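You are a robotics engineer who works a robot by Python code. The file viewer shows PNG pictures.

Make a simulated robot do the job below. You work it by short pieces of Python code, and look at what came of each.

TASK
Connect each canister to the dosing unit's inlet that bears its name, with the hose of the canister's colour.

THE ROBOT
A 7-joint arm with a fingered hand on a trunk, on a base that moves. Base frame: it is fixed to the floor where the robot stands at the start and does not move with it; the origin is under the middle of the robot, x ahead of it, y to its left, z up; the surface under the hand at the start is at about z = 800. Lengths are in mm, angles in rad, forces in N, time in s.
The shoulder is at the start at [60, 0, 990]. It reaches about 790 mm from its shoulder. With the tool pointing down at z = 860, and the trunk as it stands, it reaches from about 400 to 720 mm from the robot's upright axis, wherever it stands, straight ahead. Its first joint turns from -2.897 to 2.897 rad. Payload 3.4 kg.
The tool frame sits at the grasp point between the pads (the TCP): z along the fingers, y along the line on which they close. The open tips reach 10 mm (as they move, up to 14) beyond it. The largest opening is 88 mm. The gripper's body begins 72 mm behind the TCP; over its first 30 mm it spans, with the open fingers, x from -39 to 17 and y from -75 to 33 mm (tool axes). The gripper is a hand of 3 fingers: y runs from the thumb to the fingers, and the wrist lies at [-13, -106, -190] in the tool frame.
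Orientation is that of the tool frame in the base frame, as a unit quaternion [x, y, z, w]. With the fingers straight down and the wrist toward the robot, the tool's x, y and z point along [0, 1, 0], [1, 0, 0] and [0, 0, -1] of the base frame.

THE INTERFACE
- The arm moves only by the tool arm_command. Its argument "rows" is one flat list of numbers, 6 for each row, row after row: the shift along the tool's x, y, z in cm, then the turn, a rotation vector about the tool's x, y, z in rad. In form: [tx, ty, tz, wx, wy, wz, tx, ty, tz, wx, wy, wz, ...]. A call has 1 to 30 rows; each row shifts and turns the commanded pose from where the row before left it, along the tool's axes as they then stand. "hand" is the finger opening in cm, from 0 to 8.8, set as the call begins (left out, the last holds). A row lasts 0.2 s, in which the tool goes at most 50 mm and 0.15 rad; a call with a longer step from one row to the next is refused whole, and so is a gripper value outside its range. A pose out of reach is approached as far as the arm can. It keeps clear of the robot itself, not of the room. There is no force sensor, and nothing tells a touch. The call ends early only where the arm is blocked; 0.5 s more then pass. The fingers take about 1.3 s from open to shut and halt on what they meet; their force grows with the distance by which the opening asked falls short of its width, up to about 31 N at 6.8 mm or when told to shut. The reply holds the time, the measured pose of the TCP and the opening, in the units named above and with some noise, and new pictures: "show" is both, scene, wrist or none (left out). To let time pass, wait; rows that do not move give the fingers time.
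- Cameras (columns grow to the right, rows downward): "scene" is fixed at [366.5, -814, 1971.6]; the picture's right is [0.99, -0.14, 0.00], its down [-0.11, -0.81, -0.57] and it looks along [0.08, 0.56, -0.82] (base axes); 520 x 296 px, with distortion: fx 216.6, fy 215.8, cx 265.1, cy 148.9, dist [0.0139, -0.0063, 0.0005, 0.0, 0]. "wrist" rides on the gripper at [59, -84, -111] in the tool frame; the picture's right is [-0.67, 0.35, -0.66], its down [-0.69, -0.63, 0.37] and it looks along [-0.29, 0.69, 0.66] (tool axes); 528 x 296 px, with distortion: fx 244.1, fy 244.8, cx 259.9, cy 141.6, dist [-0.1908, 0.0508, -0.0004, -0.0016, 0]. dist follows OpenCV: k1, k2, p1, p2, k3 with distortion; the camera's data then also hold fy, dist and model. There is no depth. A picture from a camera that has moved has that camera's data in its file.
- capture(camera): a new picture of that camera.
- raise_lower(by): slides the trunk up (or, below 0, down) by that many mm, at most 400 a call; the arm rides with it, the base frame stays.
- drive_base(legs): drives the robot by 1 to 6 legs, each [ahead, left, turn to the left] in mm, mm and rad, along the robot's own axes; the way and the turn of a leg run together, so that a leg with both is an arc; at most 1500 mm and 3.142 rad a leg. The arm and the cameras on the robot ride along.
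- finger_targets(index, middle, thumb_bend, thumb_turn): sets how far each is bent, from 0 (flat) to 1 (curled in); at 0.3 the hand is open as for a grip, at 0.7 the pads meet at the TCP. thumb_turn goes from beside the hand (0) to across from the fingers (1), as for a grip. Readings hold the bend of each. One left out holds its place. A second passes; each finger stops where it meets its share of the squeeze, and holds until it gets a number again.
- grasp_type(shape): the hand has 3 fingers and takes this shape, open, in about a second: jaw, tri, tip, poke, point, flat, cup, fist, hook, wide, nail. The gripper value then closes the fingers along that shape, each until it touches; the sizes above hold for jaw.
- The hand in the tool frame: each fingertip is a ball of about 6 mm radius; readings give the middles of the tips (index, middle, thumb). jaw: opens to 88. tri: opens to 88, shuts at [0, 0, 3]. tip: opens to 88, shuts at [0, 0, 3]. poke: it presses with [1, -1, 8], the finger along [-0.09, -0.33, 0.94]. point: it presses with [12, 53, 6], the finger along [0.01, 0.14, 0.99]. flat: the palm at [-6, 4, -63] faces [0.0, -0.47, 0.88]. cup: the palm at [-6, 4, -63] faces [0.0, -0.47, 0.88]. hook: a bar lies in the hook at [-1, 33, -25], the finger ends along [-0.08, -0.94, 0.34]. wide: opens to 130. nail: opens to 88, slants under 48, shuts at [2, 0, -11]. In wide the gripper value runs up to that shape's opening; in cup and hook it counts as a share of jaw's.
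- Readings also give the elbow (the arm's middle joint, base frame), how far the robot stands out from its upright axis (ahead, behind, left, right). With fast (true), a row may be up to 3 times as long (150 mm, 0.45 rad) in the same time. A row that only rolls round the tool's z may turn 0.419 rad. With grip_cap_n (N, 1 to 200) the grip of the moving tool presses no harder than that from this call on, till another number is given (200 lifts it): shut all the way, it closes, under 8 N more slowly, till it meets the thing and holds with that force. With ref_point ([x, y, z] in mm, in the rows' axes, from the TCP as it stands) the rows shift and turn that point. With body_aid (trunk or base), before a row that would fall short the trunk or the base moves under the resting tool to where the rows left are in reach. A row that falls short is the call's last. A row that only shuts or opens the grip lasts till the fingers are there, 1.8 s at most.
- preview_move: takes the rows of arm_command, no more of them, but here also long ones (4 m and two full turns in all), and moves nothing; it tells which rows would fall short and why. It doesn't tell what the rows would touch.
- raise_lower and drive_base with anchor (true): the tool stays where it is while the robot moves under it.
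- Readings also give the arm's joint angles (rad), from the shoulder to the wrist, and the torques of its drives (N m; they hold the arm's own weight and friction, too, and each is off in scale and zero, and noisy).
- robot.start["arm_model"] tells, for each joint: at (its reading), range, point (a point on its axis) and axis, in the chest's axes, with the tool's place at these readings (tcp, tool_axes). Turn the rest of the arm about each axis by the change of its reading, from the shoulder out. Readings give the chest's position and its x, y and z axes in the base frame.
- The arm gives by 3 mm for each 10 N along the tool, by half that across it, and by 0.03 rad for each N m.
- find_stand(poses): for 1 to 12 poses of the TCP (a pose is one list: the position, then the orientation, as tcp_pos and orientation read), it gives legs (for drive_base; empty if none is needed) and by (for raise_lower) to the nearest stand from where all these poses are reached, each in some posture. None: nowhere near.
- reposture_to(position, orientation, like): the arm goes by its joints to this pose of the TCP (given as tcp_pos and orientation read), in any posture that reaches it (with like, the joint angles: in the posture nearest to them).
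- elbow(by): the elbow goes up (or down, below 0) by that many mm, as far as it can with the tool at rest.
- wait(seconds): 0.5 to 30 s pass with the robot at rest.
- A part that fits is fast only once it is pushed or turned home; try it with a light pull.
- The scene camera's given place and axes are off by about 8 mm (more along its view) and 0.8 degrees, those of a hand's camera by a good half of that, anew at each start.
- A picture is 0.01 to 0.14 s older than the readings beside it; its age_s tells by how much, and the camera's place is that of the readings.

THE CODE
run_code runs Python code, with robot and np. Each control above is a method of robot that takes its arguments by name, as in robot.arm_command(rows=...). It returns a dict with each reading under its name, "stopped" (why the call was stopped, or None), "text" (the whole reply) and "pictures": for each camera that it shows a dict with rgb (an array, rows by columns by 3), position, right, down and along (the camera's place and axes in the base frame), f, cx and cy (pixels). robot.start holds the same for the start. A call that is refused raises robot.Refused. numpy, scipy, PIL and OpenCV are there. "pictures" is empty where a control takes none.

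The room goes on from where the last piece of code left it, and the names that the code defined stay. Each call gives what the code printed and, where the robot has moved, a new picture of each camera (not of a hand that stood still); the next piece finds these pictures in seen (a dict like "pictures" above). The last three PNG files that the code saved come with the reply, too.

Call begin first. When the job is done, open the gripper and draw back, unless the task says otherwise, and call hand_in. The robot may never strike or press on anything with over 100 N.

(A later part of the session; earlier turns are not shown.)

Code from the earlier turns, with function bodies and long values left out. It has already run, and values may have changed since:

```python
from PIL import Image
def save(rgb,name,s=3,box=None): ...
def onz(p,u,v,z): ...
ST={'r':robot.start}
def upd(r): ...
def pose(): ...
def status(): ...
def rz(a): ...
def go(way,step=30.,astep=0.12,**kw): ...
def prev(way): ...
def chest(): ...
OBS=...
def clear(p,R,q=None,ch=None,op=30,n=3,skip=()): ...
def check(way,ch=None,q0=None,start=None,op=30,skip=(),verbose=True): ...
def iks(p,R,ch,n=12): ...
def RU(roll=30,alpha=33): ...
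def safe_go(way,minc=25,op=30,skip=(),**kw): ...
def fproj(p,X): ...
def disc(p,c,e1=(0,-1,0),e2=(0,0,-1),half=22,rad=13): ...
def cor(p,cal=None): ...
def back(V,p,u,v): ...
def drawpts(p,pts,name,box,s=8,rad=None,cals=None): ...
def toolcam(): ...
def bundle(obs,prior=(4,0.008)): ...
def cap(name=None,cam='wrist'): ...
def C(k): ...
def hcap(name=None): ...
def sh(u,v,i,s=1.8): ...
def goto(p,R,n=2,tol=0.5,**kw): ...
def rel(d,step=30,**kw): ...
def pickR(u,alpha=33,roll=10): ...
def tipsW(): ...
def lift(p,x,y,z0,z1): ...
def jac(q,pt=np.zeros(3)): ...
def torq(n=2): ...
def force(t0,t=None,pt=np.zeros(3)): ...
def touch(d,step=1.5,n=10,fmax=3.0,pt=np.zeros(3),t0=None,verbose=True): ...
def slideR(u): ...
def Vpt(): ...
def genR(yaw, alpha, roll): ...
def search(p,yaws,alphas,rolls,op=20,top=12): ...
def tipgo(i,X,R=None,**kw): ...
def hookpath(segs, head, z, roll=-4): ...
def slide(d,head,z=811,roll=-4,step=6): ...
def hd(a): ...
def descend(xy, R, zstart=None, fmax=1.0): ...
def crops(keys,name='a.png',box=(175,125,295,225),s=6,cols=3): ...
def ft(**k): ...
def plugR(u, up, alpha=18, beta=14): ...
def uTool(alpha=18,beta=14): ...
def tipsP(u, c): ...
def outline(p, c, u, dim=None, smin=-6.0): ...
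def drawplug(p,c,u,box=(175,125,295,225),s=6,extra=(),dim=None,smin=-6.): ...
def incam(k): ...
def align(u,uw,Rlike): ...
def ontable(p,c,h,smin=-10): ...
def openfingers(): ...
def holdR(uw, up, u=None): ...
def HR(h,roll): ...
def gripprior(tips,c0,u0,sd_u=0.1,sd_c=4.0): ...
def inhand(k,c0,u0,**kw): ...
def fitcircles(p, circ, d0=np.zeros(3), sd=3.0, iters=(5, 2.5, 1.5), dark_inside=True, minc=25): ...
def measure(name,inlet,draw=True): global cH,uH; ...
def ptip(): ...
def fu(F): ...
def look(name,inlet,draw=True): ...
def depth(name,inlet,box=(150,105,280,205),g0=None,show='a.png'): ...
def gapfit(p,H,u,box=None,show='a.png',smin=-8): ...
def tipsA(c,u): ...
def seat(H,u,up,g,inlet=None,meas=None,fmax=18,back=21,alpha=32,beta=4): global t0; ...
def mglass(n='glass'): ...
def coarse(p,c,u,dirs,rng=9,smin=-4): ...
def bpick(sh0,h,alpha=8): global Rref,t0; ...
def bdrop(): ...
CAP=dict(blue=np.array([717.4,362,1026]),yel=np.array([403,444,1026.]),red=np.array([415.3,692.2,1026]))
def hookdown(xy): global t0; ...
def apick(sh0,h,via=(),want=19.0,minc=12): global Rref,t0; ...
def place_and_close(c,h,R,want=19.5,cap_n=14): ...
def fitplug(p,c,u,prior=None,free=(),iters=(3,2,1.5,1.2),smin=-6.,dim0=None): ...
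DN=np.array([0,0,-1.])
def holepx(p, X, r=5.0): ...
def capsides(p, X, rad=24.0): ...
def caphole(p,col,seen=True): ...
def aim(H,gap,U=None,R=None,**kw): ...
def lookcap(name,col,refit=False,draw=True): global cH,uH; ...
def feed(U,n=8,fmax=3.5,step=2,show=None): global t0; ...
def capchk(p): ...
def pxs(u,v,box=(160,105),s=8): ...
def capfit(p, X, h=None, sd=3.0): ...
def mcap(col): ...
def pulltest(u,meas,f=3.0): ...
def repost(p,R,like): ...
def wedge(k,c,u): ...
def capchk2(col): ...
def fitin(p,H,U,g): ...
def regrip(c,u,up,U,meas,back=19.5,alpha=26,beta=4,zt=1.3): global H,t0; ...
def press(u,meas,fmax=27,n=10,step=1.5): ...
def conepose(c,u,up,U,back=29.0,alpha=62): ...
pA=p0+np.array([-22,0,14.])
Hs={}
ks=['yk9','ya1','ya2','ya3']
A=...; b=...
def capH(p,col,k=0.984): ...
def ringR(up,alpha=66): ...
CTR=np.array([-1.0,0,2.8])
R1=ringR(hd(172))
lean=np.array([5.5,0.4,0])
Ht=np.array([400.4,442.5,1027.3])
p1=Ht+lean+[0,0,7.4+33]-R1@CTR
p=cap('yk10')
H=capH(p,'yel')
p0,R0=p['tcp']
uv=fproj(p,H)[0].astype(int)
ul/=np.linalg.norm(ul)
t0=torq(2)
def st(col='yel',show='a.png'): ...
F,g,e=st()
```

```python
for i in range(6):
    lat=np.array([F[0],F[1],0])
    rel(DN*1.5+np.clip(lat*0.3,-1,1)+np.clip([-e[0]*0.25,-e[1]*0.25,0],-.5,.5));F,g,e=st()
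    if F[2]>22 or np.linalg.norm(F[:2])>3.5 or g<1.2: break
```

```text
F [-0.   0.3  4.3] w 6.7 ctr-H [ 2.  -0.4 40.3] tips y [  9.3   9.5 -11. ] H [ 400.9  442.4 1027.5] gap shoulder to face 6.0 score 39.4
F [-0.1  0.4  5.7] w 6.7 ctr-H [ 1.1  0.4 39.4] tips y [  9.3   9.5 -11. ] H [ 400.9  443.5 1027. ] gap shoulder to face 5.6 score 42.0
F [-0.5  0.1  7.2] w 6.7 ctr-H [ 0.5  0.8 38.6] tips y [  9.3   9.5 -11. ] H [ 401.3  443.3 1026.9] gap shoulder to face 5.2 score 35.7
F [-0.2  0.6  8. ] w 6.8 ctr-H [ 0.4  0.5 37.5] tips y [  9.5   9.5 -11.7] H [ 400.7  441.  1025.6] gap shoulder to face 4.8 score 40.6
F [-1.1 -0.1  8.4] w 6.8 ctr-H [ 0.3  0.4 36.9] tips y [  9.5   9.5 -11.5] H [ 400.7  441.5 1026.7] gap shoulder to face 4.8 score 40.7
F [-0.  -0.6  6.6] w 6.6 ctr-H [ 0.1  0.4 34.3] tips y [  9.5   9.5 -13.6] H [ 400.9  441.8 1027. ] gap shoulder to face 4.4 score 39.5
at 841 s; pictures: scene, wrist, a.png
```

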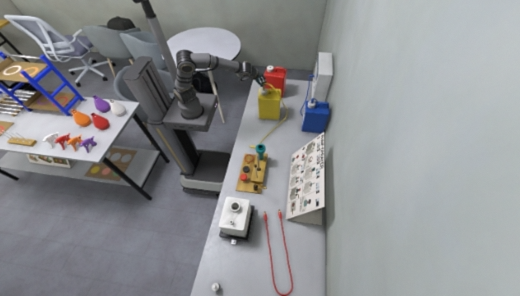

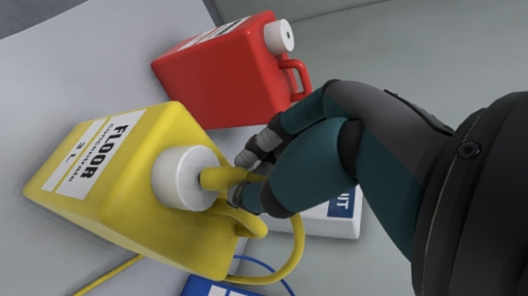

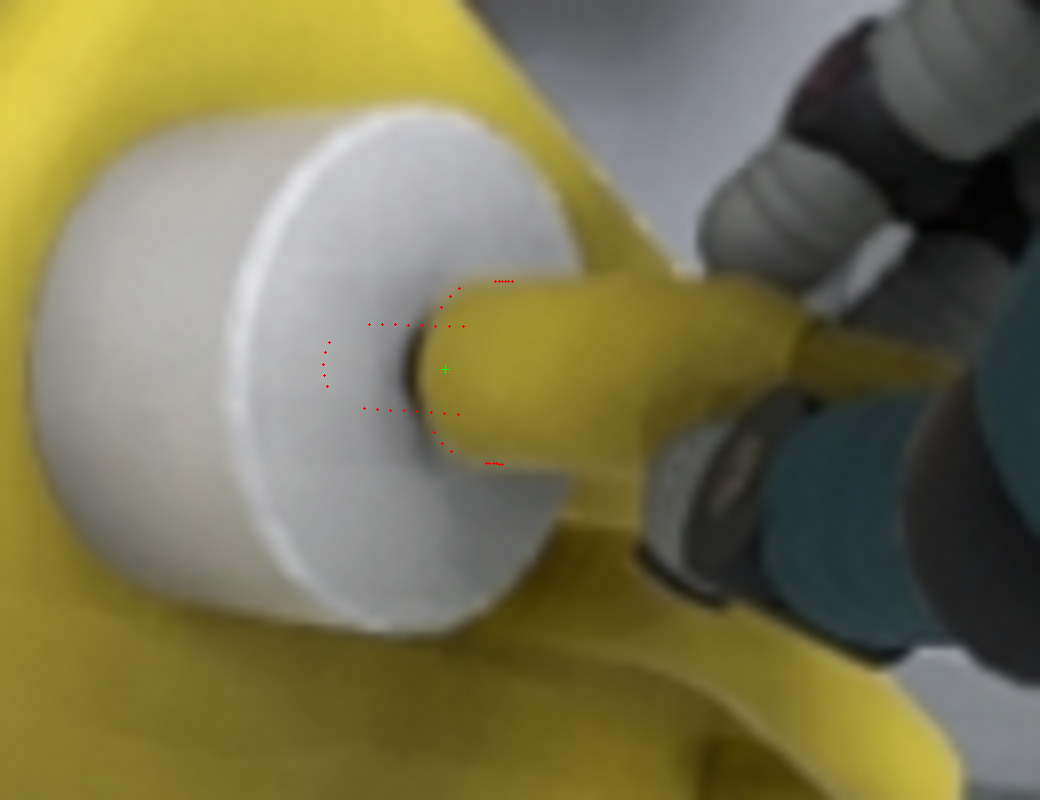

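```python
rel([0,0,3.5],step=2);F,g,e=st();print(ST['r']['bend'])
b=ST['r']['bend'];print(b)
ft(thumb_bend=0.85);F,g,e=st()
```

```text
F [-0.3 -1.1  2.1] w 6.2 ctr-H [ 0.5  0.5 35.1] tips y [  9.5   9.5 -13.6] H [ 400.9  441.9 1027.2] gap shoulder to face 4.4 score 39.1
[0.65, 0.67, 0.67, 1.0]
[0.65, 0.67, 0.67, 1.0]
{'thumb_bend': 0.85} -> [0.61, 0.67, 0.69, 1.0] [[5.1, 13.6, 5.0], [-9.6, 9.5, 2.4], [-1.3, -6.9, 2.5]] 7.3
F [ 0.4 -4.2  2.8] w 7.3 ctr-H [ 1.  -1.3 35.5] tips y [13.6  9.5 -6.9] H [ 401.2  441.5 1027.9] gap shoulder to face 5.0 score 37.1
at 843 s; pictures: scene, wrist, a.png
```

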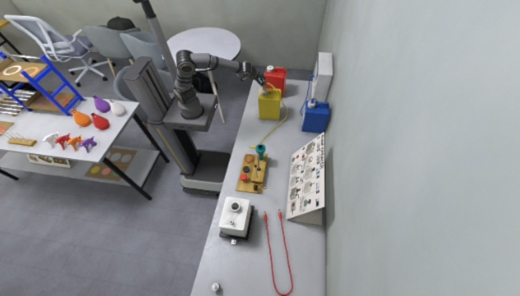

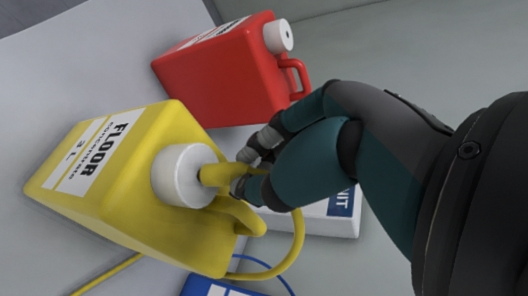

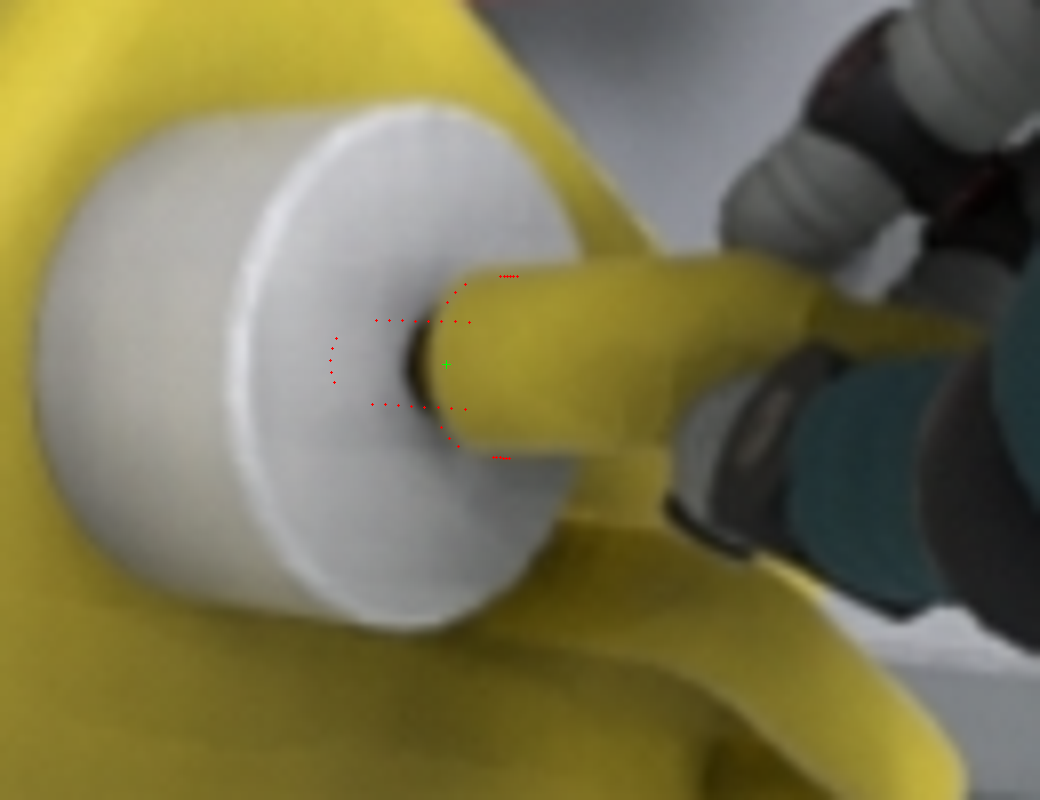

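```python
ft(index=0.69,middle=0.70,thumb_bend=0.74);F,g,e=st()
for i in range(3):
    if np.linalg.norm(F[:2])<1.2: break
    rel(np.clip(np.r_[F[:2],0]*0.5,-1.5,1.5));F,g,e=st()
print(ST['r']['fingertips'])
```

```text
{'index': 0.69, 'middle': 0.7, 'thumb_bend': 0.74} -> [0.61, 0.7, 0.69, 1.0] [[5.8, 12.5, 4.7], [-9.0, 6.1, 4.3], [-1.6, -9.0, 3.1]] 7.5
F [ 0.5 -2.3  4.6] w 7.5 ctr-H [ 0.7 -0.5 36.1] tips y [12.5  6.1 -9. ] H [ 400.   443.7 1026. ] gap shoulder to face 5.0 score 34.3
F [ 0.4 -0.9  3.9] w 7.5 ctr-H [ 0.8 -0.7 35.9] tips y [12.5  6.1 -7.8] H [ 399.8  443.6 1026.3] gap shoulder to face 4.8 score 36.0
[[5.8, 12.5, 4.7], [-9.0, 6.1, 4.3], [-1.5, -7.8, 2.7]]
at 846 s; pictures: scene, wrist, a.png
```

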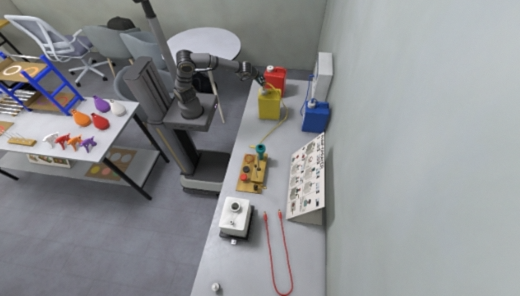

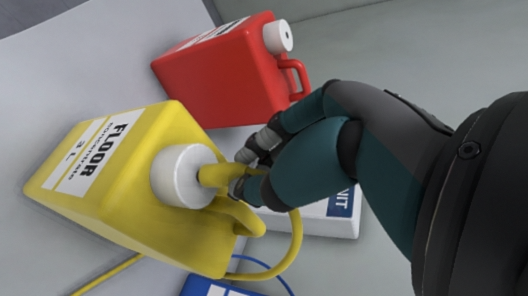

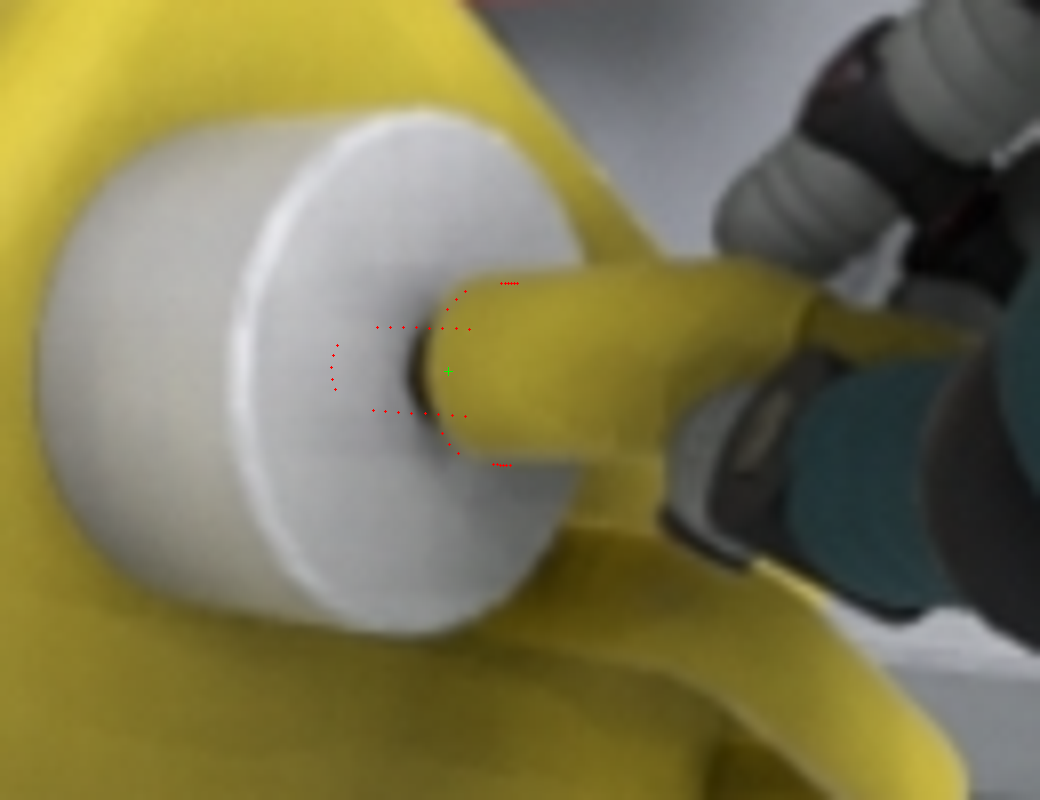

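```python
rel([0,-2.2,0]);F,g,e=st();fm=0
for i in range(9):
    lat=np.array([F[0],F[1],0])
    rel(DN*1.6+np.clip(lat*0.3,-1,1));F,g,e=st()
    if F[2]>27 or np.linalg.norm(F[:2])>3.5 or g<1.2 or F[2]<fm-1.5: break
    fm=max(fm,F[2])
```

```text
F [0.4 0.1 3.9] w 7.5 ctr-H [ 0.5 -1.6 35.8] tips y [12.5  4.5 -8.2] H [ 400.8  441.7 1027.3] gap shoulder to face 4.6 score 38.1
F [-0.3  0.6  7.8] w 7.5 ctr-H [ 1.  -2.2 35.2] tips y [12.5  4.5 -8.2] H [ 400.3  441.5 1026.7] gap shoulder to face 4.4 score 37.8
F [-0.2  0.3  9.6] w 7.6 ctr-H [ 1.4 -2.  34.7] tips y [12.5  4.5 -8.5] H [ 400.2  441.6 1026.9] gap shoulder to face 4.2 score 35.4
F [-1.1 -0.4 11.7] w 7.9 ctr-H [ 0.4 -2.  34.4] tips y [13.7  7.2 -7.2] H [ 402.3  442.3 1027.7] gap shoulder to face 4.0 score 35.4
F [-0.3 -0.4 13. ] w 7.9 ctr-H [ 0.  -2.3 33.5] tips y [13.7  6.  -8.4] H [ 401.7  441.6 1027.5] gap shoulder to face 3.6 score 34.1
F [-0.2 -0.3 14.1] w 7.5 ctr-H [ 0.4 -2.3 32.9] tips y [13.7  5.1 -8.4] H [ 401.6  441.5 1027.7] gap shoulder to face 3.2 score 37.5
F [-0.  -0.5 10.8] w 7.2 ctr-H [ 0.  -2.6 30.1] tips y [13.7  5.1 -8.4] H [ 399.8  442.6 1027.1] gap shoulder to face -0.0 score 34.5
at 853 s; pictures: scene, wrist, a.png
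```

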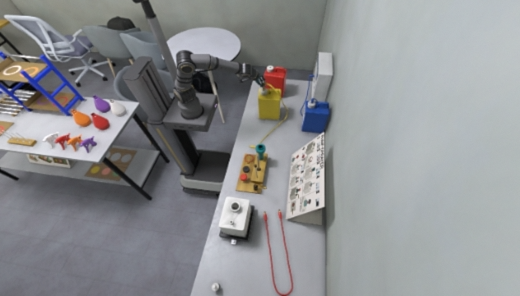

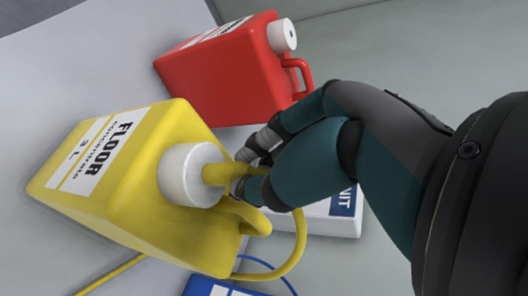

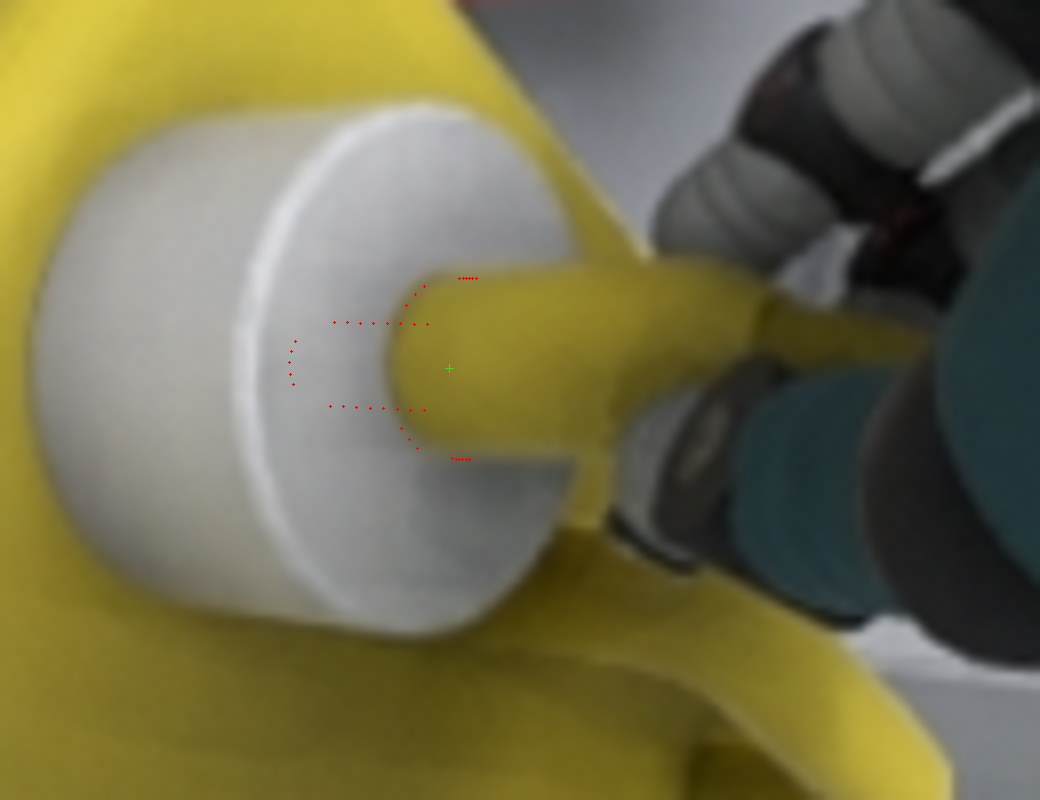

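```python
rel(DN*1.3);F,g,e=st()
rel([0,0,3],step=2)
for i in range(7):
    rel([0,0,1.3]);F,g,e=st()
    if F[2]<-2.5: break
```

```text
F [ 0.8 -0.1 13.7] w 7.7 ctr-H [-0.2 -2.8 29.2] tips y [13.7  5.1 -8.4] H [ 402.   442.  1027.3] gap shoulder to face -0.2 score 35.0
F [ 0.3 -0.7  5. ] w 7.7 ctr-H [ 0.2 -2.8 30.3] tips y [14.5  6.9 -8.4] H [ 400.1  442.7 1026.6] gap shoulder to face -0.2 score 35.7
F [ 0.9 -2.1  1.2] w 7.7 ctr-H [ 0.1 -2.8 30.9] tips y [14.5  6.9 -8.4] H [ 401.5  441.7 1027.6] gap shoulder to face -0.2 score 35.7
F [ 1.  -1.9 -1. ] w 7.6 ctr-H [ 0.1 -2.7 31.2] tips y [14.5  6.  -8.4] H [ 401.5  441.7 1027.5] gap shoulder to face -0.0 score 37.0
F [ 2.  -1.6 -2. ] w 7.6 ctr-H [ 0.2 -2.6 31.7] tips y [14.5  5.6 -7.8] H [ 400.7  442.7 1027.7] gap shoulder to face -0.2 score 36.3
F [ 0.8 -1.  -1.5] w 5.7 ctr-H [ 0.3 -2.4 33.9] tips y [13.1  6.2 -6.2] H [ 400.5  441.5 1028.2] gap shoulder to face -0.4 score 35.4
F [ 0.3 -0.2 -0.9] w 5.7 ctr-H [ 0.  -2.4 34.6] tips y [13.1  5.6 -6.4] H [ 400.4  441.8 1027.7] gap shoulder to face -0.0 score 37.4
F [ 0.  -0.2 -1.7] w 3.9 ctr-H [ 0.5 -3.4 36.2] tips y [13.1  5.6 -5.5] H [ 400.6  443.  1028. ] gap shoulder to face -0.2 score 41.0
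at 862 s; pictures: scene, wrist, a.png
```

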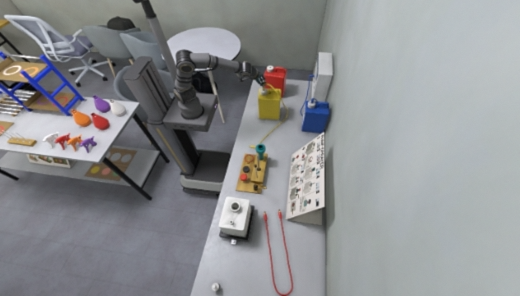

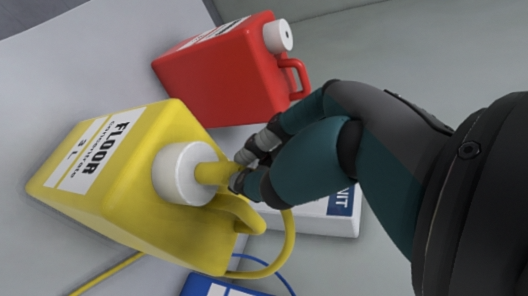

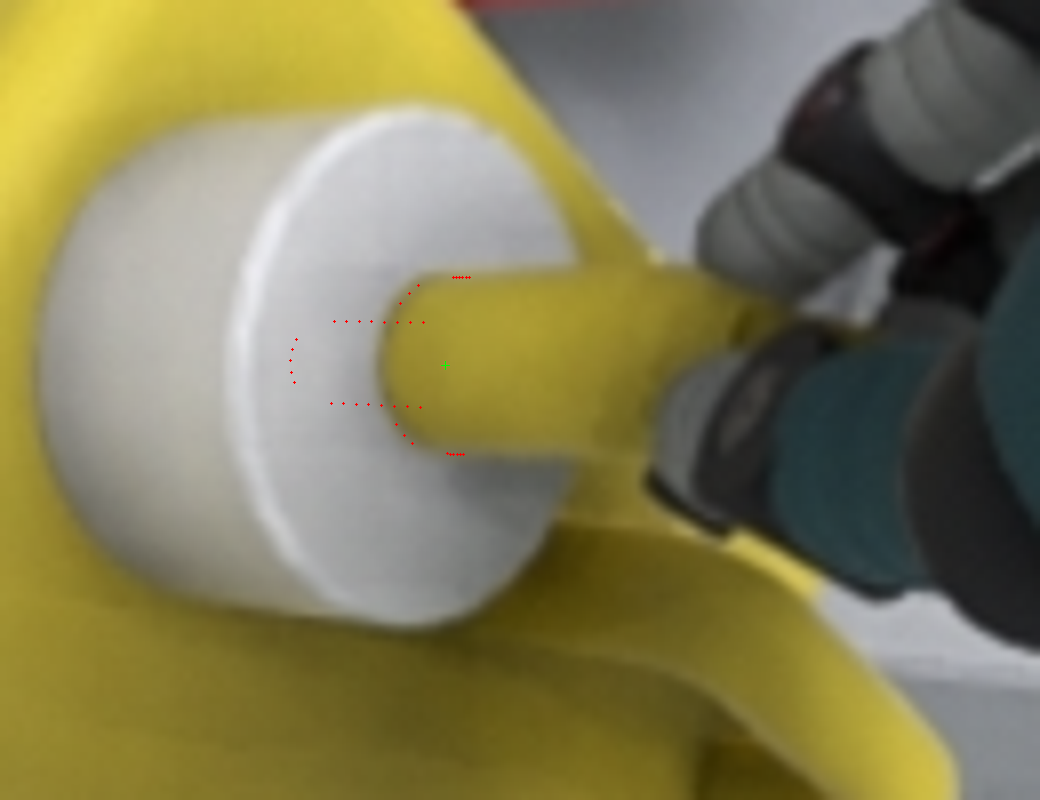

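```python
upd(robot.arm_command(rows=[0]*18,hand=3.6,grip_cap_n=200))
p0,R0=pose();go([(p0+[-30,0,15],None),(p0+[-50,0,70],None)],step=12)
p=cap('yk11');gapfit(p,capH(p,'yel'),DN,smin=-3);status()
ps=cap('sc',cam='scene');save(ps['rgb'],'b.png',7,box=(215,45,355,185))
print(OBS)
```

```text
gap shoulder to face 0.2 score 30.7
t 866.4 tcpT [ 349.3  440.6 1137.1] x [-0.905  0.121 -0.408] y [ 0.133  0.991 -0.001] z [ 0.404 -0.055 -0.913] w 36.3 
 q [1.004, -0.178, 1.162, 1.929, 0.892, 0.864, -1.827] base [-101.871  258.955    0.007] chestz 1111.3 elbow [ -33.  303. 1368.]
{'table': ([248, -1500, 760], [850, 880, 800]), 'wall': ([850, -2000, 0], [1000, 2000, 2500]), 'unit': (array([745, 589, 800]), array([ 850,  849, 1085])), 'red': ([385, 630, 800], [528, 748, 1000]), 'redtop': ([392, 665, 1000], [512, 715, 1042]), 'yel': ([372, 391, 800], [514, 498, 1000]), 'yeltop': (array([ 376,  420, 1000]), array([ 505,  468, 1042])), 'blue': ([686, 308, 800], [835, 414, 1000]), 'bluetop': (array([ 696,  337, 1000]), array([ 830,  385, 1042])), 'kit': ([330, -200, 800], [490, 72, 850]), 'tank': ([300, -450, 800], [455, -270, 1020]), 'teal': ([413, 2, 800], [473, 62, 963]), 'rods': ([405, -125, 800], [455, -38, 998]), 'nozzle': ([420, -212, 800], [512, -150, 925]), 'card': ([634, -325, 800], [850, 104, 850]), 'card2': ([660, -325, 850], [850, 104, 920]), 'card3': ([698, -325, 920], [850, 104, 990]), 'card4': ([735, -325, 990], [850, 104, 1066])}
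at 866 s; pictures: scene, wrist, a.png, b.png
```

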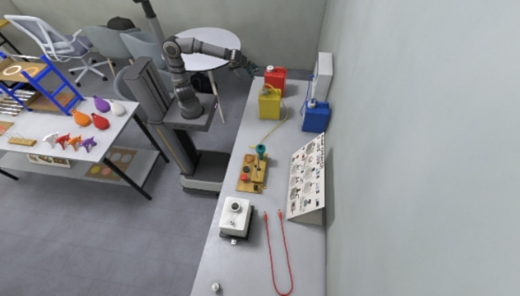

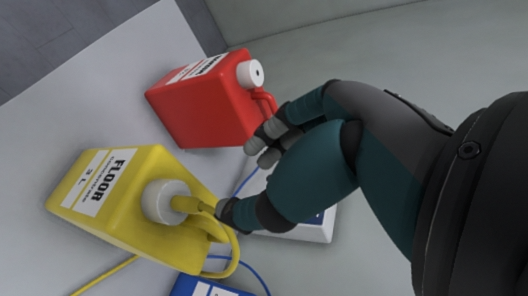

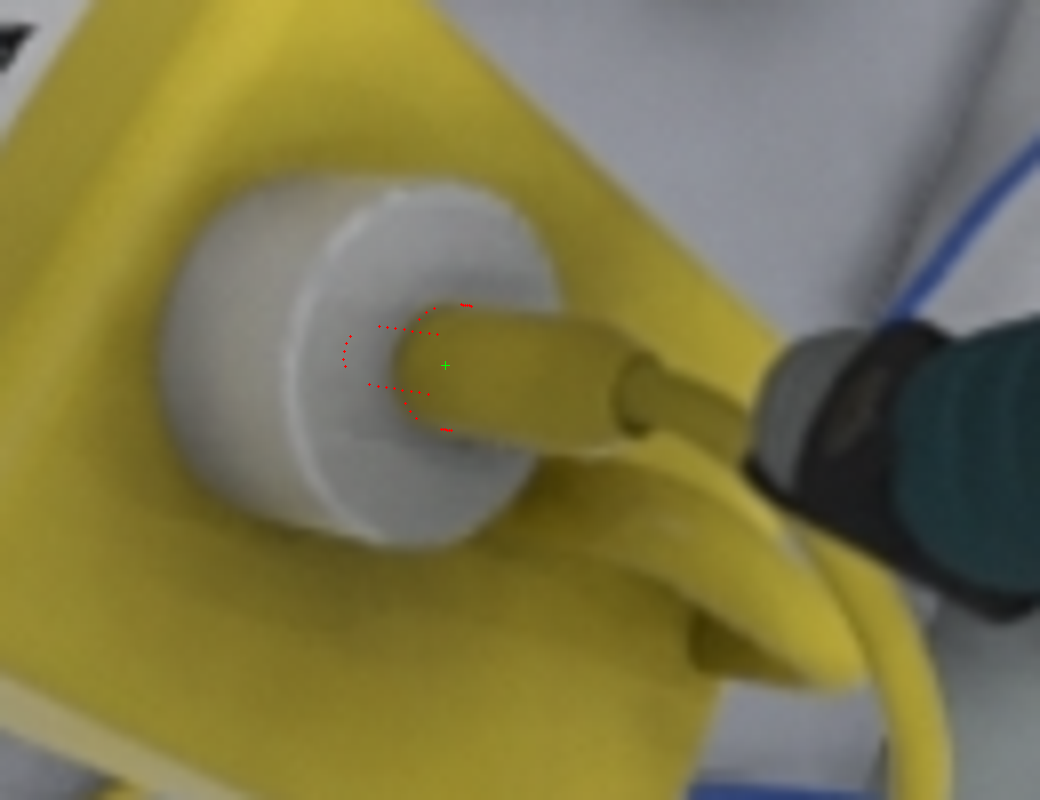

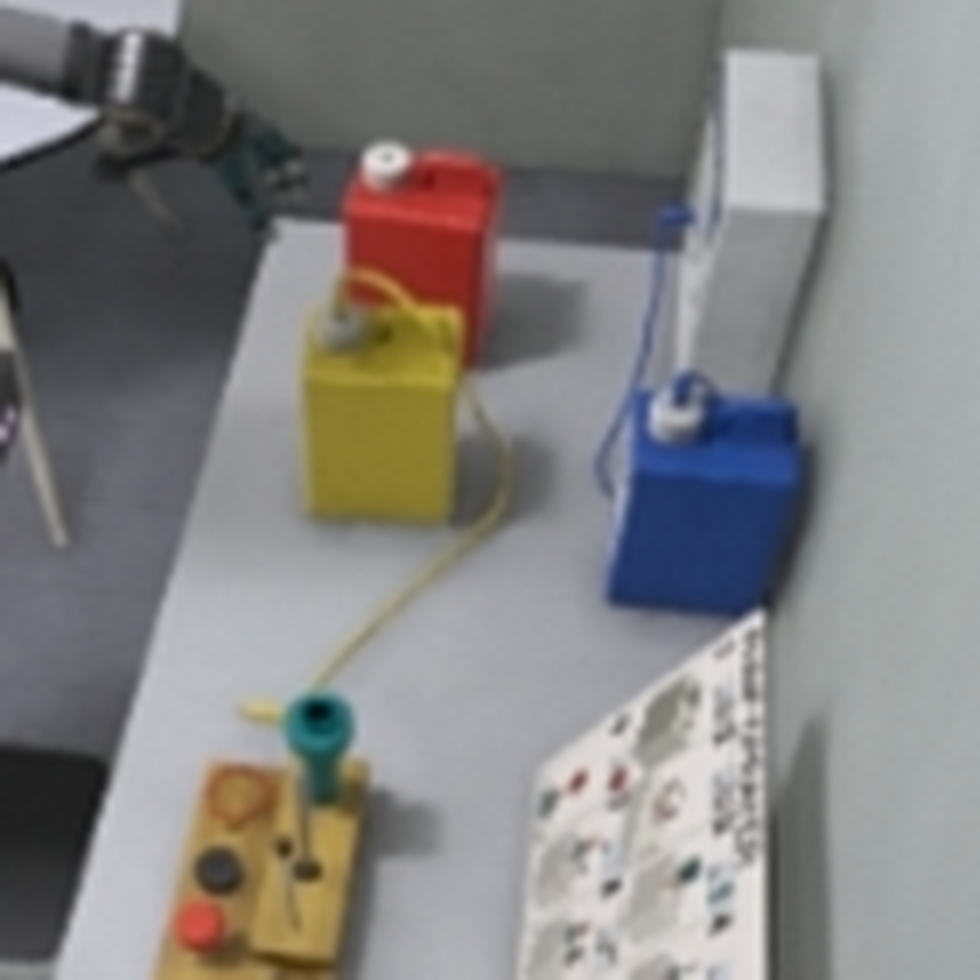

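```python
OBS['yeltop']=(np.array([376,410,1000]),np.array([535,468,1085]))
OBS['bluetop']=(np.array([690,337,1000]),np.array([830,420,1085]))
p0,R0=pose()
way=[([350,300,1130],genR(130,0,0)),([370,200,1080],genR(85,4,0)),([375,170,1000],genR(40,8,0)),([375,164,900],genR(-4,8,0))]
res=check(way,op=36);prev(way)
```

```text
-> [ 350.  300. 1130.] ikerr 0.0 q [ 1.27 -0.17  1.06  1.93  0.78  0.98 -1.22] worst (62, 'yeltop', 'fi')
  -> [ 370.  200. 1080.] ikerr 0.0 q [ 1.6  -0.2   1.26  2.08  0.69  0.59 -0.64] worst (112, 'yeltop', 'fi')
  -> [ 375.  170. 1000.] ikerr 0.0 q [ 1.96 -0.72  1.62  2.17  0.93  0.44  0.08] worst (87, 'teal', 'fi')
  -> [375. 164. 900.] ikerr 0.0 q [ 2.08 -1.38  1.75  1.91  0.94  0.85  1.13] worst (62, 'teal', 'fi')
every row is in reach
fingertips at the last pose, as now bent (base frame): [[400.0, 27.0, 897.0], [387.0, 32.0, 895.0], [413.0, 75.0, 897.0]]
at 866 s; pictures: scene, wrist
```

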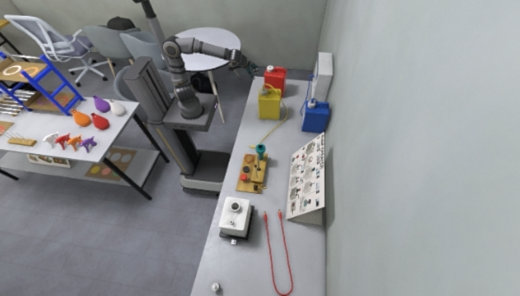

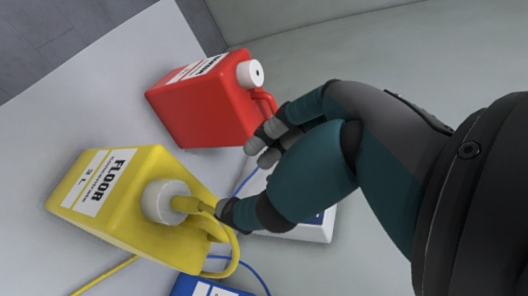

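```python
for w in way:
    r=safe_go([w],op=36)
    if r is None: break
    status();print(clear(*pose(),r['joint angles'],op=36))
p=cap('y2a');save(p['rgb'],'b.png',2)
```

```text
t 868.5 tcpT [ 348.2  300.3 1130.9] x [-0.635  0.772  0.   ] y [0.772 0.635 0.   ] z [ 0.  0. -1.] w 36.3 
 q [1.251, -0.178, 1.037, 1.934, 0.784, 0.986, -1.213] base [-101.871  258.955    0.007] chestz 1111.1 elbow [ -27.  295. 1372.]
[(97, 'yeltop', 'fi'), (155, 'yel', 'fi'), (293, 'teal', 'th')]
t 870.5 tcpT [ 372.1  198.2 1076.4] x [0.08  0.994 0.069] y [ 0.997 -0.08   0.002] z [ 0.007  0.069 -0.998] w 36.3 
 q [1.599, -0.164, 1.271, 2.072, 0.639, 0.564, -0.62] base [-101.871  258.955    0.007] chestz 1110.1 elbow [ -10.  291. 1366.]
[(176, 'teal', 'fi'), (190, 'yeltop', 'cam'), (207, 'yel', 'fi')]
t 872.4 tcpT [ 374.1  171.3 1001.4] x [0.759 0.637 0.137] y [ 0.643 -0.766 -0.   ] z [ 0.105  0.088 -0.991] w 36.3 
 q [1.946, -0.686, 1.627, 2.168, 0.859, 0.431, 0.134] base [-101.871  258.955    0.007] chestz 1111.7 elbow [  50.  402. 1313.]
[(89, 'teal', 'fi'), (128, 'yeltop', 'cam'), (157, 'yel', 'cam')]
t 874.4 tcpT [372.  164.3 901. ] x [ 0.988 -0.073  0.138] y [-0.074 -0.997  0.001] z [ 0.138 -0.011 -0.99 ] w 36.3 
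 q [2.094, -1.286, 1.81, 1.918, 0.812, 0.794, 1.199] base [-101.871  258.955    0.007] chestz 1111.6 elbow [ 111.  462. 1175.]
[(67, 'teal', 'fi'), (74, 'yeltop', 'fore'), (80, 'kit', 'fi')]
at 874 s; pictures: scene, wrist, b.png
```

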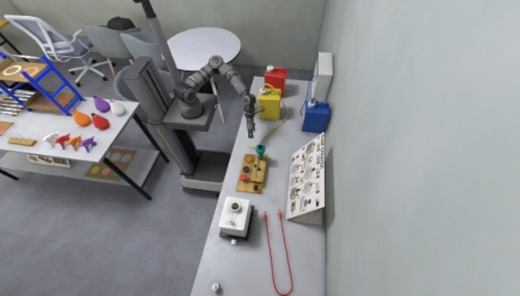

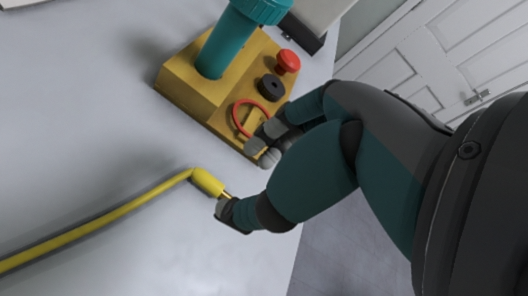

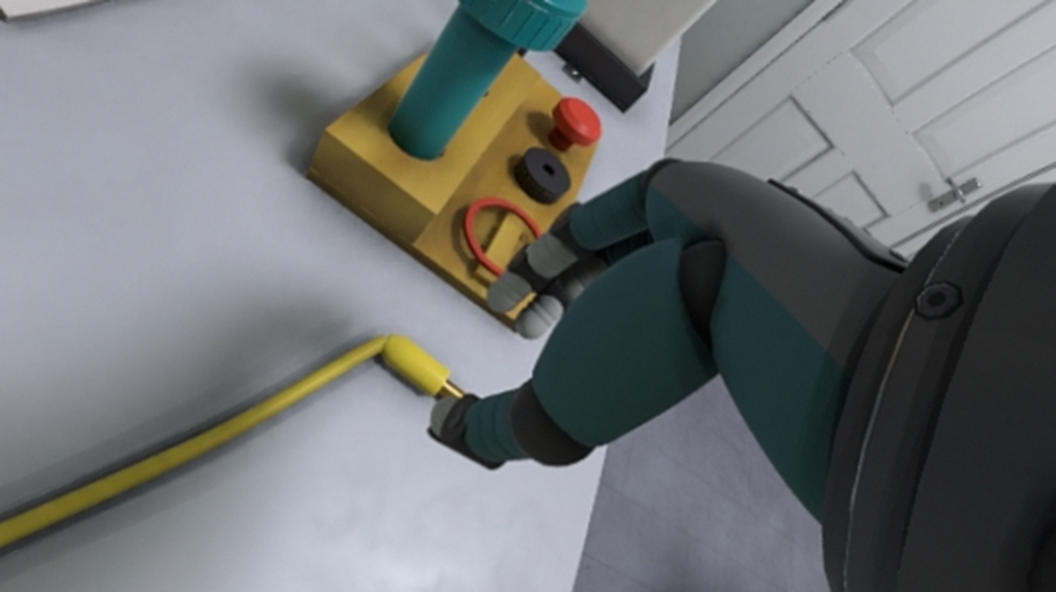

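```python
X=onz(p,222,192,807.7);print(X)
sh,h=ontable(p,X[:2],176)
Image.fromarray(drawplug(p,sh,hd(h),smin=-20,box=(170,145,270,225),s=8)).save('a.png')
xy=sh[:2]-hd(h)[:2]*15.5
way=[(np.r_[xy,812],genR(h-180,8,0)),(np.r_[xy,828],genR(h-180,8,0)),([430,200,828],genR(45,8,0)),([490,215,828],genR(90,8,0)),([540,215,828],genR(135,8,0)),([560,200,828],genR(180,8,0)),([560,200,812],genR(180,8,0))]
res=check(way,op=30,skip=('table',));prev(way)
```

```text
[356.916 131.979 807.7  ]
shoulder [359.5 132.9 807.7] heading 176.9 rms 0.3
  -> [375. 132. 812.] ikerr 0.0 q [ 2.27 -1.41  2.02  1.84  0.94  0.59  1.16] worst (11, 'kit', 'fi')
  -> [375. 132. 828.] ikerr 0.0 q [ 2.26 -1.38  1.99  1.86  0.93  0.61  1.15] worst (11, 'kit', 'fi')
  -> [430. 200. 828.] ikerr 0.0 q [ 2.66 -0.87  2.56  1.93  0.3  -0.06  0.73] worst (25, 'kit', 'fi')
  -> [490. 215. 828.] ikerr 0.0 q [ 2.85 -1.04  2.51  1.61 -1.28 -0.59  1.63] worst (73, 'teal', 'fore')
  -> [540. 215. 828.] ikerr 30.6 q [ 2.85 -1.46  2.06  1.1  -1.22 -1.24  1.47] worst (25, 'teal', 'wrist')
  -> [560. 200. 828.] ikerr 95.4 q [ 2.85 -1.46  2.01  0.99 -1.43 -1.42  0.93] worst (27, 'teal', 'wrist')
  -> [560. 200. 812.] ikerr 98.3 q [ 2.85 -1.46  2.05  1.   -1.45 -1.37  0.91] worst (35, 'card2', 'w2')
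would fall short: row 5, 6, 7 (row 5: joint 1, 2 at its end (1 is at the shoulder); short by 19.0 mm and 0.262 rad; no clear posture reaches the last pose from here; it does with the base 200.0 mm ahead and 0.0 to the left; with body_aid the robot looks for a place from which the rows are in reach)
fingertips at the last pose, as now bent (base frame): [[597.0, 58.0, 810.0], [610.0, 54.0, 808.0], [588.0, 9.0, 810.0]]
at 874 s; pictures: scene, wrist, a.png
```

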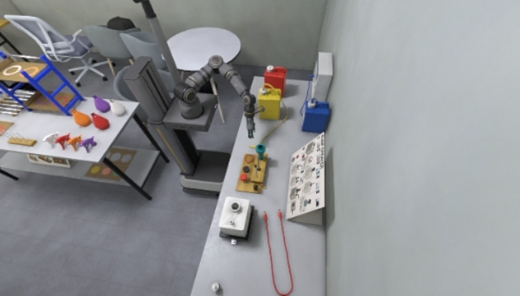

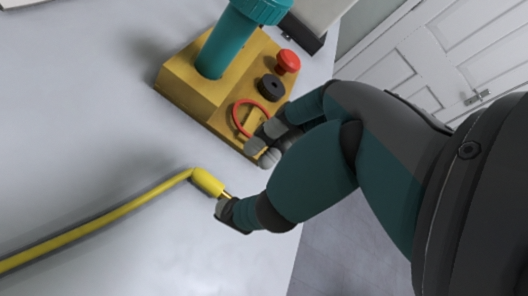

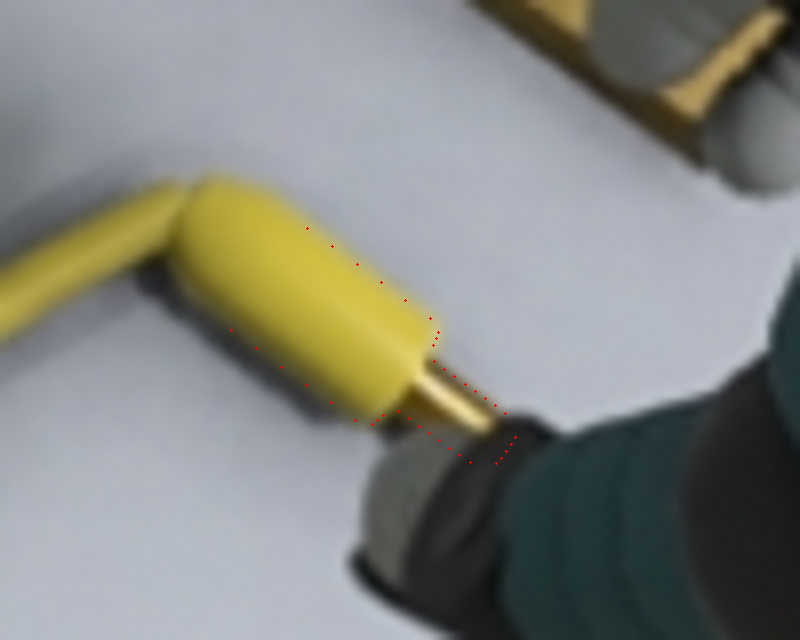

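```python
Rb=genR(h-180,8,0)
way=[(np.r_[xy,812],Rb),(np.r_[xy,828],Rb),([350,228,828],genR(h-180+5,8,-8)),([350,228,812],genR(h-180+5,8,-8))]
res=check(way,op=30,skip=('table',));prev(way)
Ra=plugR(hd(182),[0,0,1],16,14)
for s_ in iks([354,228,811],Ra,chest())[:6]: print(s_)
```

```text
-> [375. 132. 812.] ikerr 0.0 q [ 2.27 -1.41  2.02  1.84  0.94  0.59  1.16] worst (11, 'kit', 'fi')
  -> [375. 132. 828.] ikerr 0.0 q [ 2.26 -1.38  1.99  1.86  0.93  0.61  1.15] worst (11, 'kit', 'fi')
  -> [350. 228. 828.] ikerr 0.0 q [ 2.04 -1.22  2.03  2.02  0.97  0.61  1.13] worst (42, 'kit', 'fi')
  -> [350. 228. 812.] ikerr 0.0 q [ 2.06 -1.25  2.07  2.    0.99  0.58  1.14] worst (52, 'yel', 'fore')
every row is in reach
fingertips at the last pose, as now bent (base frame): [[401.0, 96.0, 806.0], [388.0, 99.0, 804.0], [409.0, 144.0, 813.0]]
(0.62, array([ 0.55,  1.28,  0.5 ,  1.11,  0.01,  1.39, -2.  ]), [(17, 'teal', 'fore'), (22, 'table', 'fi'), (80, 'kit', 'cam')])
(0.56, array([ 0.76,  1.47,  0.95,  1.11, -0.46,  1.44, -1.77]), [(17, 'teal', 'fore'), (22, 'table', 'fi'), (80, 'kit', 'cam')])
(0.48, array([ 0.09,  1.24, -0.3 ,  1.11,  0.75,  1.53, -2.35]), [(17, 'teal', 'fore'), (22, 'table', 'fi'), (80, 'kit', 'cam')])
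(0.43, array([ 0.01,  1.27, -0.45,  1.11, -2.27, -1.58,  0.75]), [(17, 'teal', 'fore'), (22, 'table', 'fi'), (80, 'kit', 'cam')])
(0.02, array([-2.4 , -1.45, -2.23,  1.11, -0.42,  1.43, -1.79]), [(17, 'teal', 'fore'), (22, 'table', 'fi'), (80, 'kit', 'cam')])
(0.01, array([-2.39, -1.46, -2.22,  1.11, -0.44,  1.44, -1.78]), [(17, 'teal', 'fore'), (22, 'table', 'fi'), (80, 'kit', 'cam')])
at 874 s; pictures: scene, wrist
```

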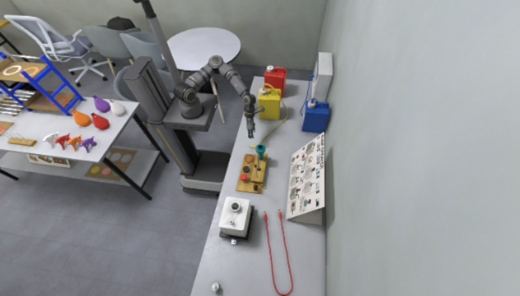

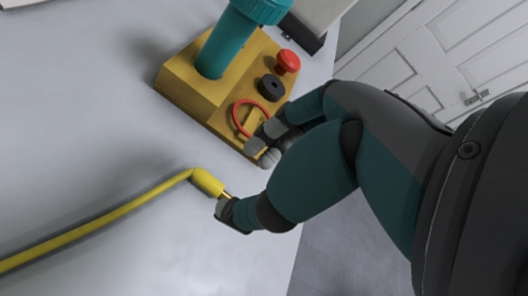

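```python
upd(robot.arm_command(rows=[0]*12,hand=2.8,grip_cap_n=200))
go([(np.r_[xy+[0,6],850],Rb)],step=15);p=cap('y2b');sh,h=ontable(p,sh,h)
bpick(sh,h);status();print(clear(*pose(),ST['r']['joint angles'],op=15,skip=('table',)))
```

```text
shoulder [348.3 137.2 807.7] heading 180.0 rms 0.21
0 [364.3 136.7 812.2] F [-0.1  0.   0.2] w 25.4 tipz [809.  808.9 808.8]
1 [364.4 136.6 811.5] F [ 0.1 -0.2 -0.1] w 25.4 tipz [808.3 808.2 808.1]
2 [363.8 137.  811.9] F [-0.  -0.2  2.4] w 25.9 tipz [808.7 807.8 808.5]
[[-20.5 -20.  808.7]
 [ -7.2 -19.9 807.1]
 [-14.9  21.6 808.5]]
7.5 [[6.8, 10.6, 4.1], [-8.9, 10.2, 3.1], [-0.7, -11.2, 1.7]]
7.5 [[5.9, 11.0, 4.2], [-9.8, 9.0, 3.1], [-0.7, -11.2, 1.7]]
t 889.8 tcpT [364.7 135.9 824.6] x [ 0.99  -0.002  0.142] y [-0.003 -1.     0.004] z [ 0.142 -0.004 -0.99 ] w 7.5 
 q [2.272, -1.253, 2.079, 1.934, 0.771, 0.473, 1.196] base [-101.871  258.955    0.007] chestz 1108.5 elbow [ 144.  432. 1173.]
[(19, 'kit', 'fi'), (53, 'teal', 'fi'), (88, 'yel', 'fore')]
at 890 s; pictures: scene, wrist
```

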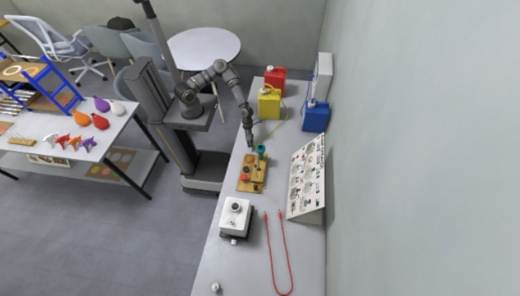

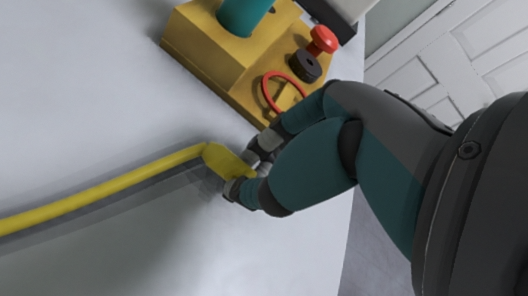

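```python
p=cap('y2c');save(p['rgb'],'a.png',8,box=(180,115,300,215))
Image.fromarray(drawplug(C('y2b'),sh,hd(h),smin=-24,box=(170,115,290,215),s=8)).save('b.png')
```

```text
at 890 s; pictures: a.png, b.png
```

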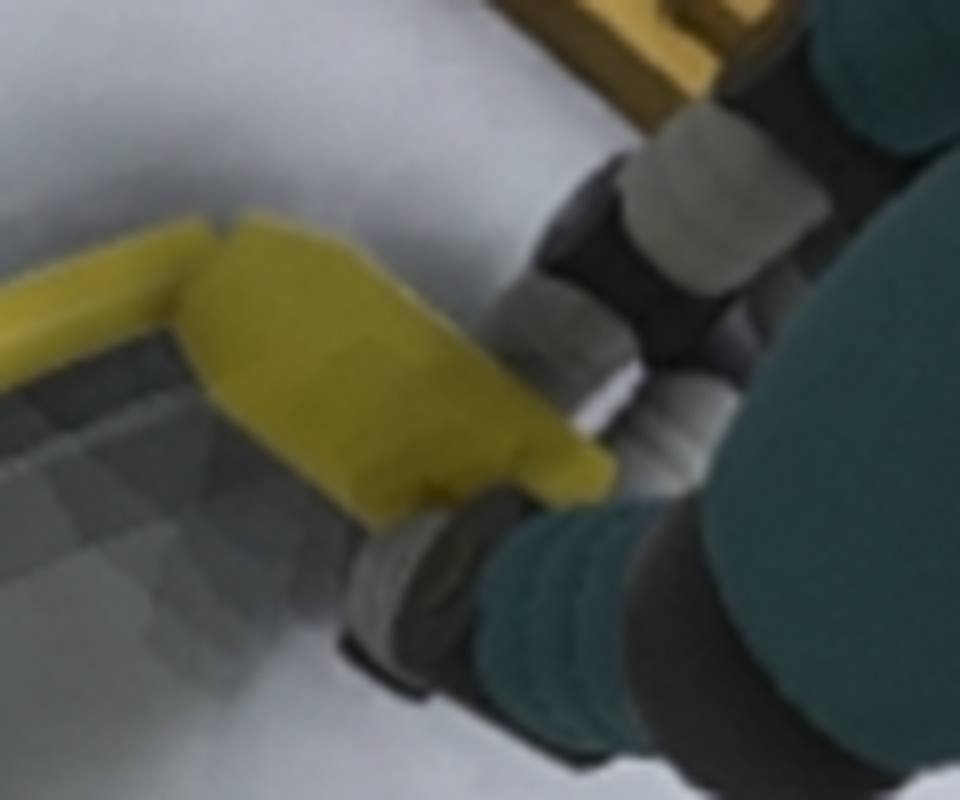

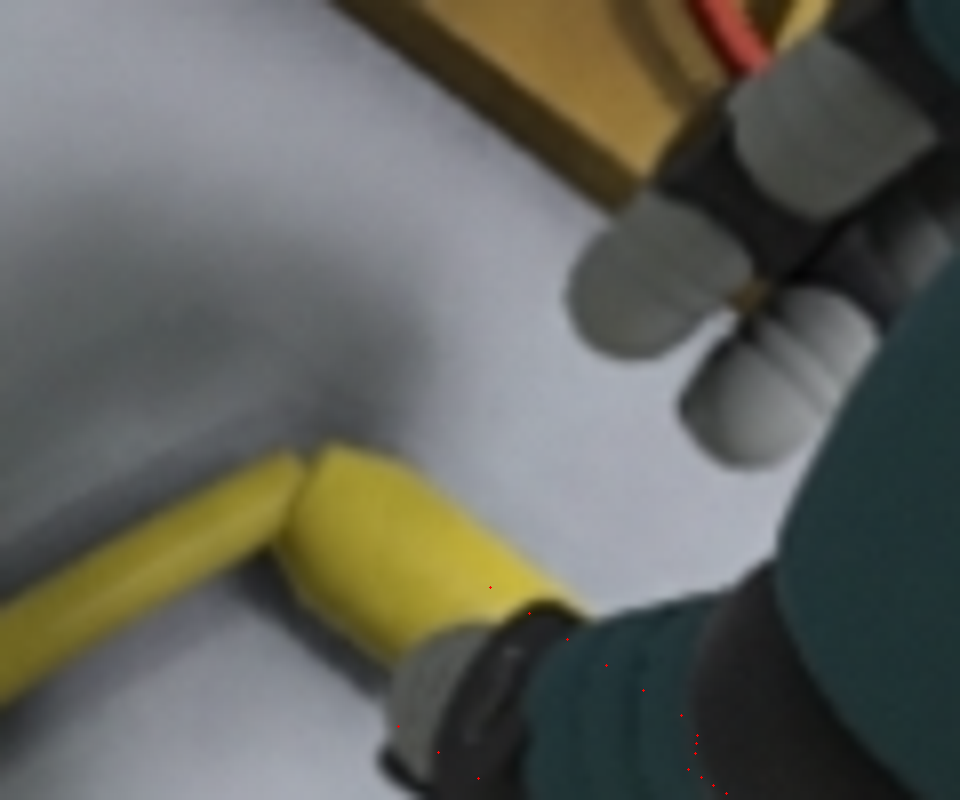

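```python
way=[([355,190,822],genR(-2,8,-3)),([345,245,822],genR(-6,8,-10))]
r=safe_go(way,minc=15,op=15,skip=('table',),step=15);status();print(ST['r']['fingertips'],clear(*pose(),ST['r']['joint angles'],op=15,skip=('table',)))
bdrop();rel([0,0,45],step=15);p=cap('y2d');save(p['rgb'],'a.png',2);status()
```

```text
t 892.2 tcpT [345.4 247.4 824.1] x [ 0.984 -0.123  0.133] y [-0.098 -0.98  -0.175] z [ 0.152  0.159 -0.976] w 7.3 
 q [2.046, -1.175, 2.077, 1.981, 0.829, 0.668, 1.389] base [-101.871  258.955    0.007] chestz 1108.5 elbow [  93.  464. 1199.]
[[5.5, 11.0, 4.2], [-9.5, 8.9, 3.4], [-0.7, -11.2, 1.7]] [(37, 'yel', 'fore'), (52, 'yeltop', 'fore'), (124, 'kit', 'kn')]
[[349.511 236.998 809.379]
 [334.841 240.764 808.571]
 [345.225 259.098 814.927]] 7.3
t 897.3 tcpT [344.6 245.2 884.2] x [ 0.984 -0.123  0.133] y [-0.098 -0.979 -0.177] z [ 0.152  0.161 -0.975] w 24.7 
 q [1.958, -1.07, 1.911, 2.026, 0.738, 0.78, 1.367] base [-101.871  258.955    0.007] chestz 1108.5 elbow [  73.  463. 1224.]
at 897 s; pictures: scene, wrist, a.png
```

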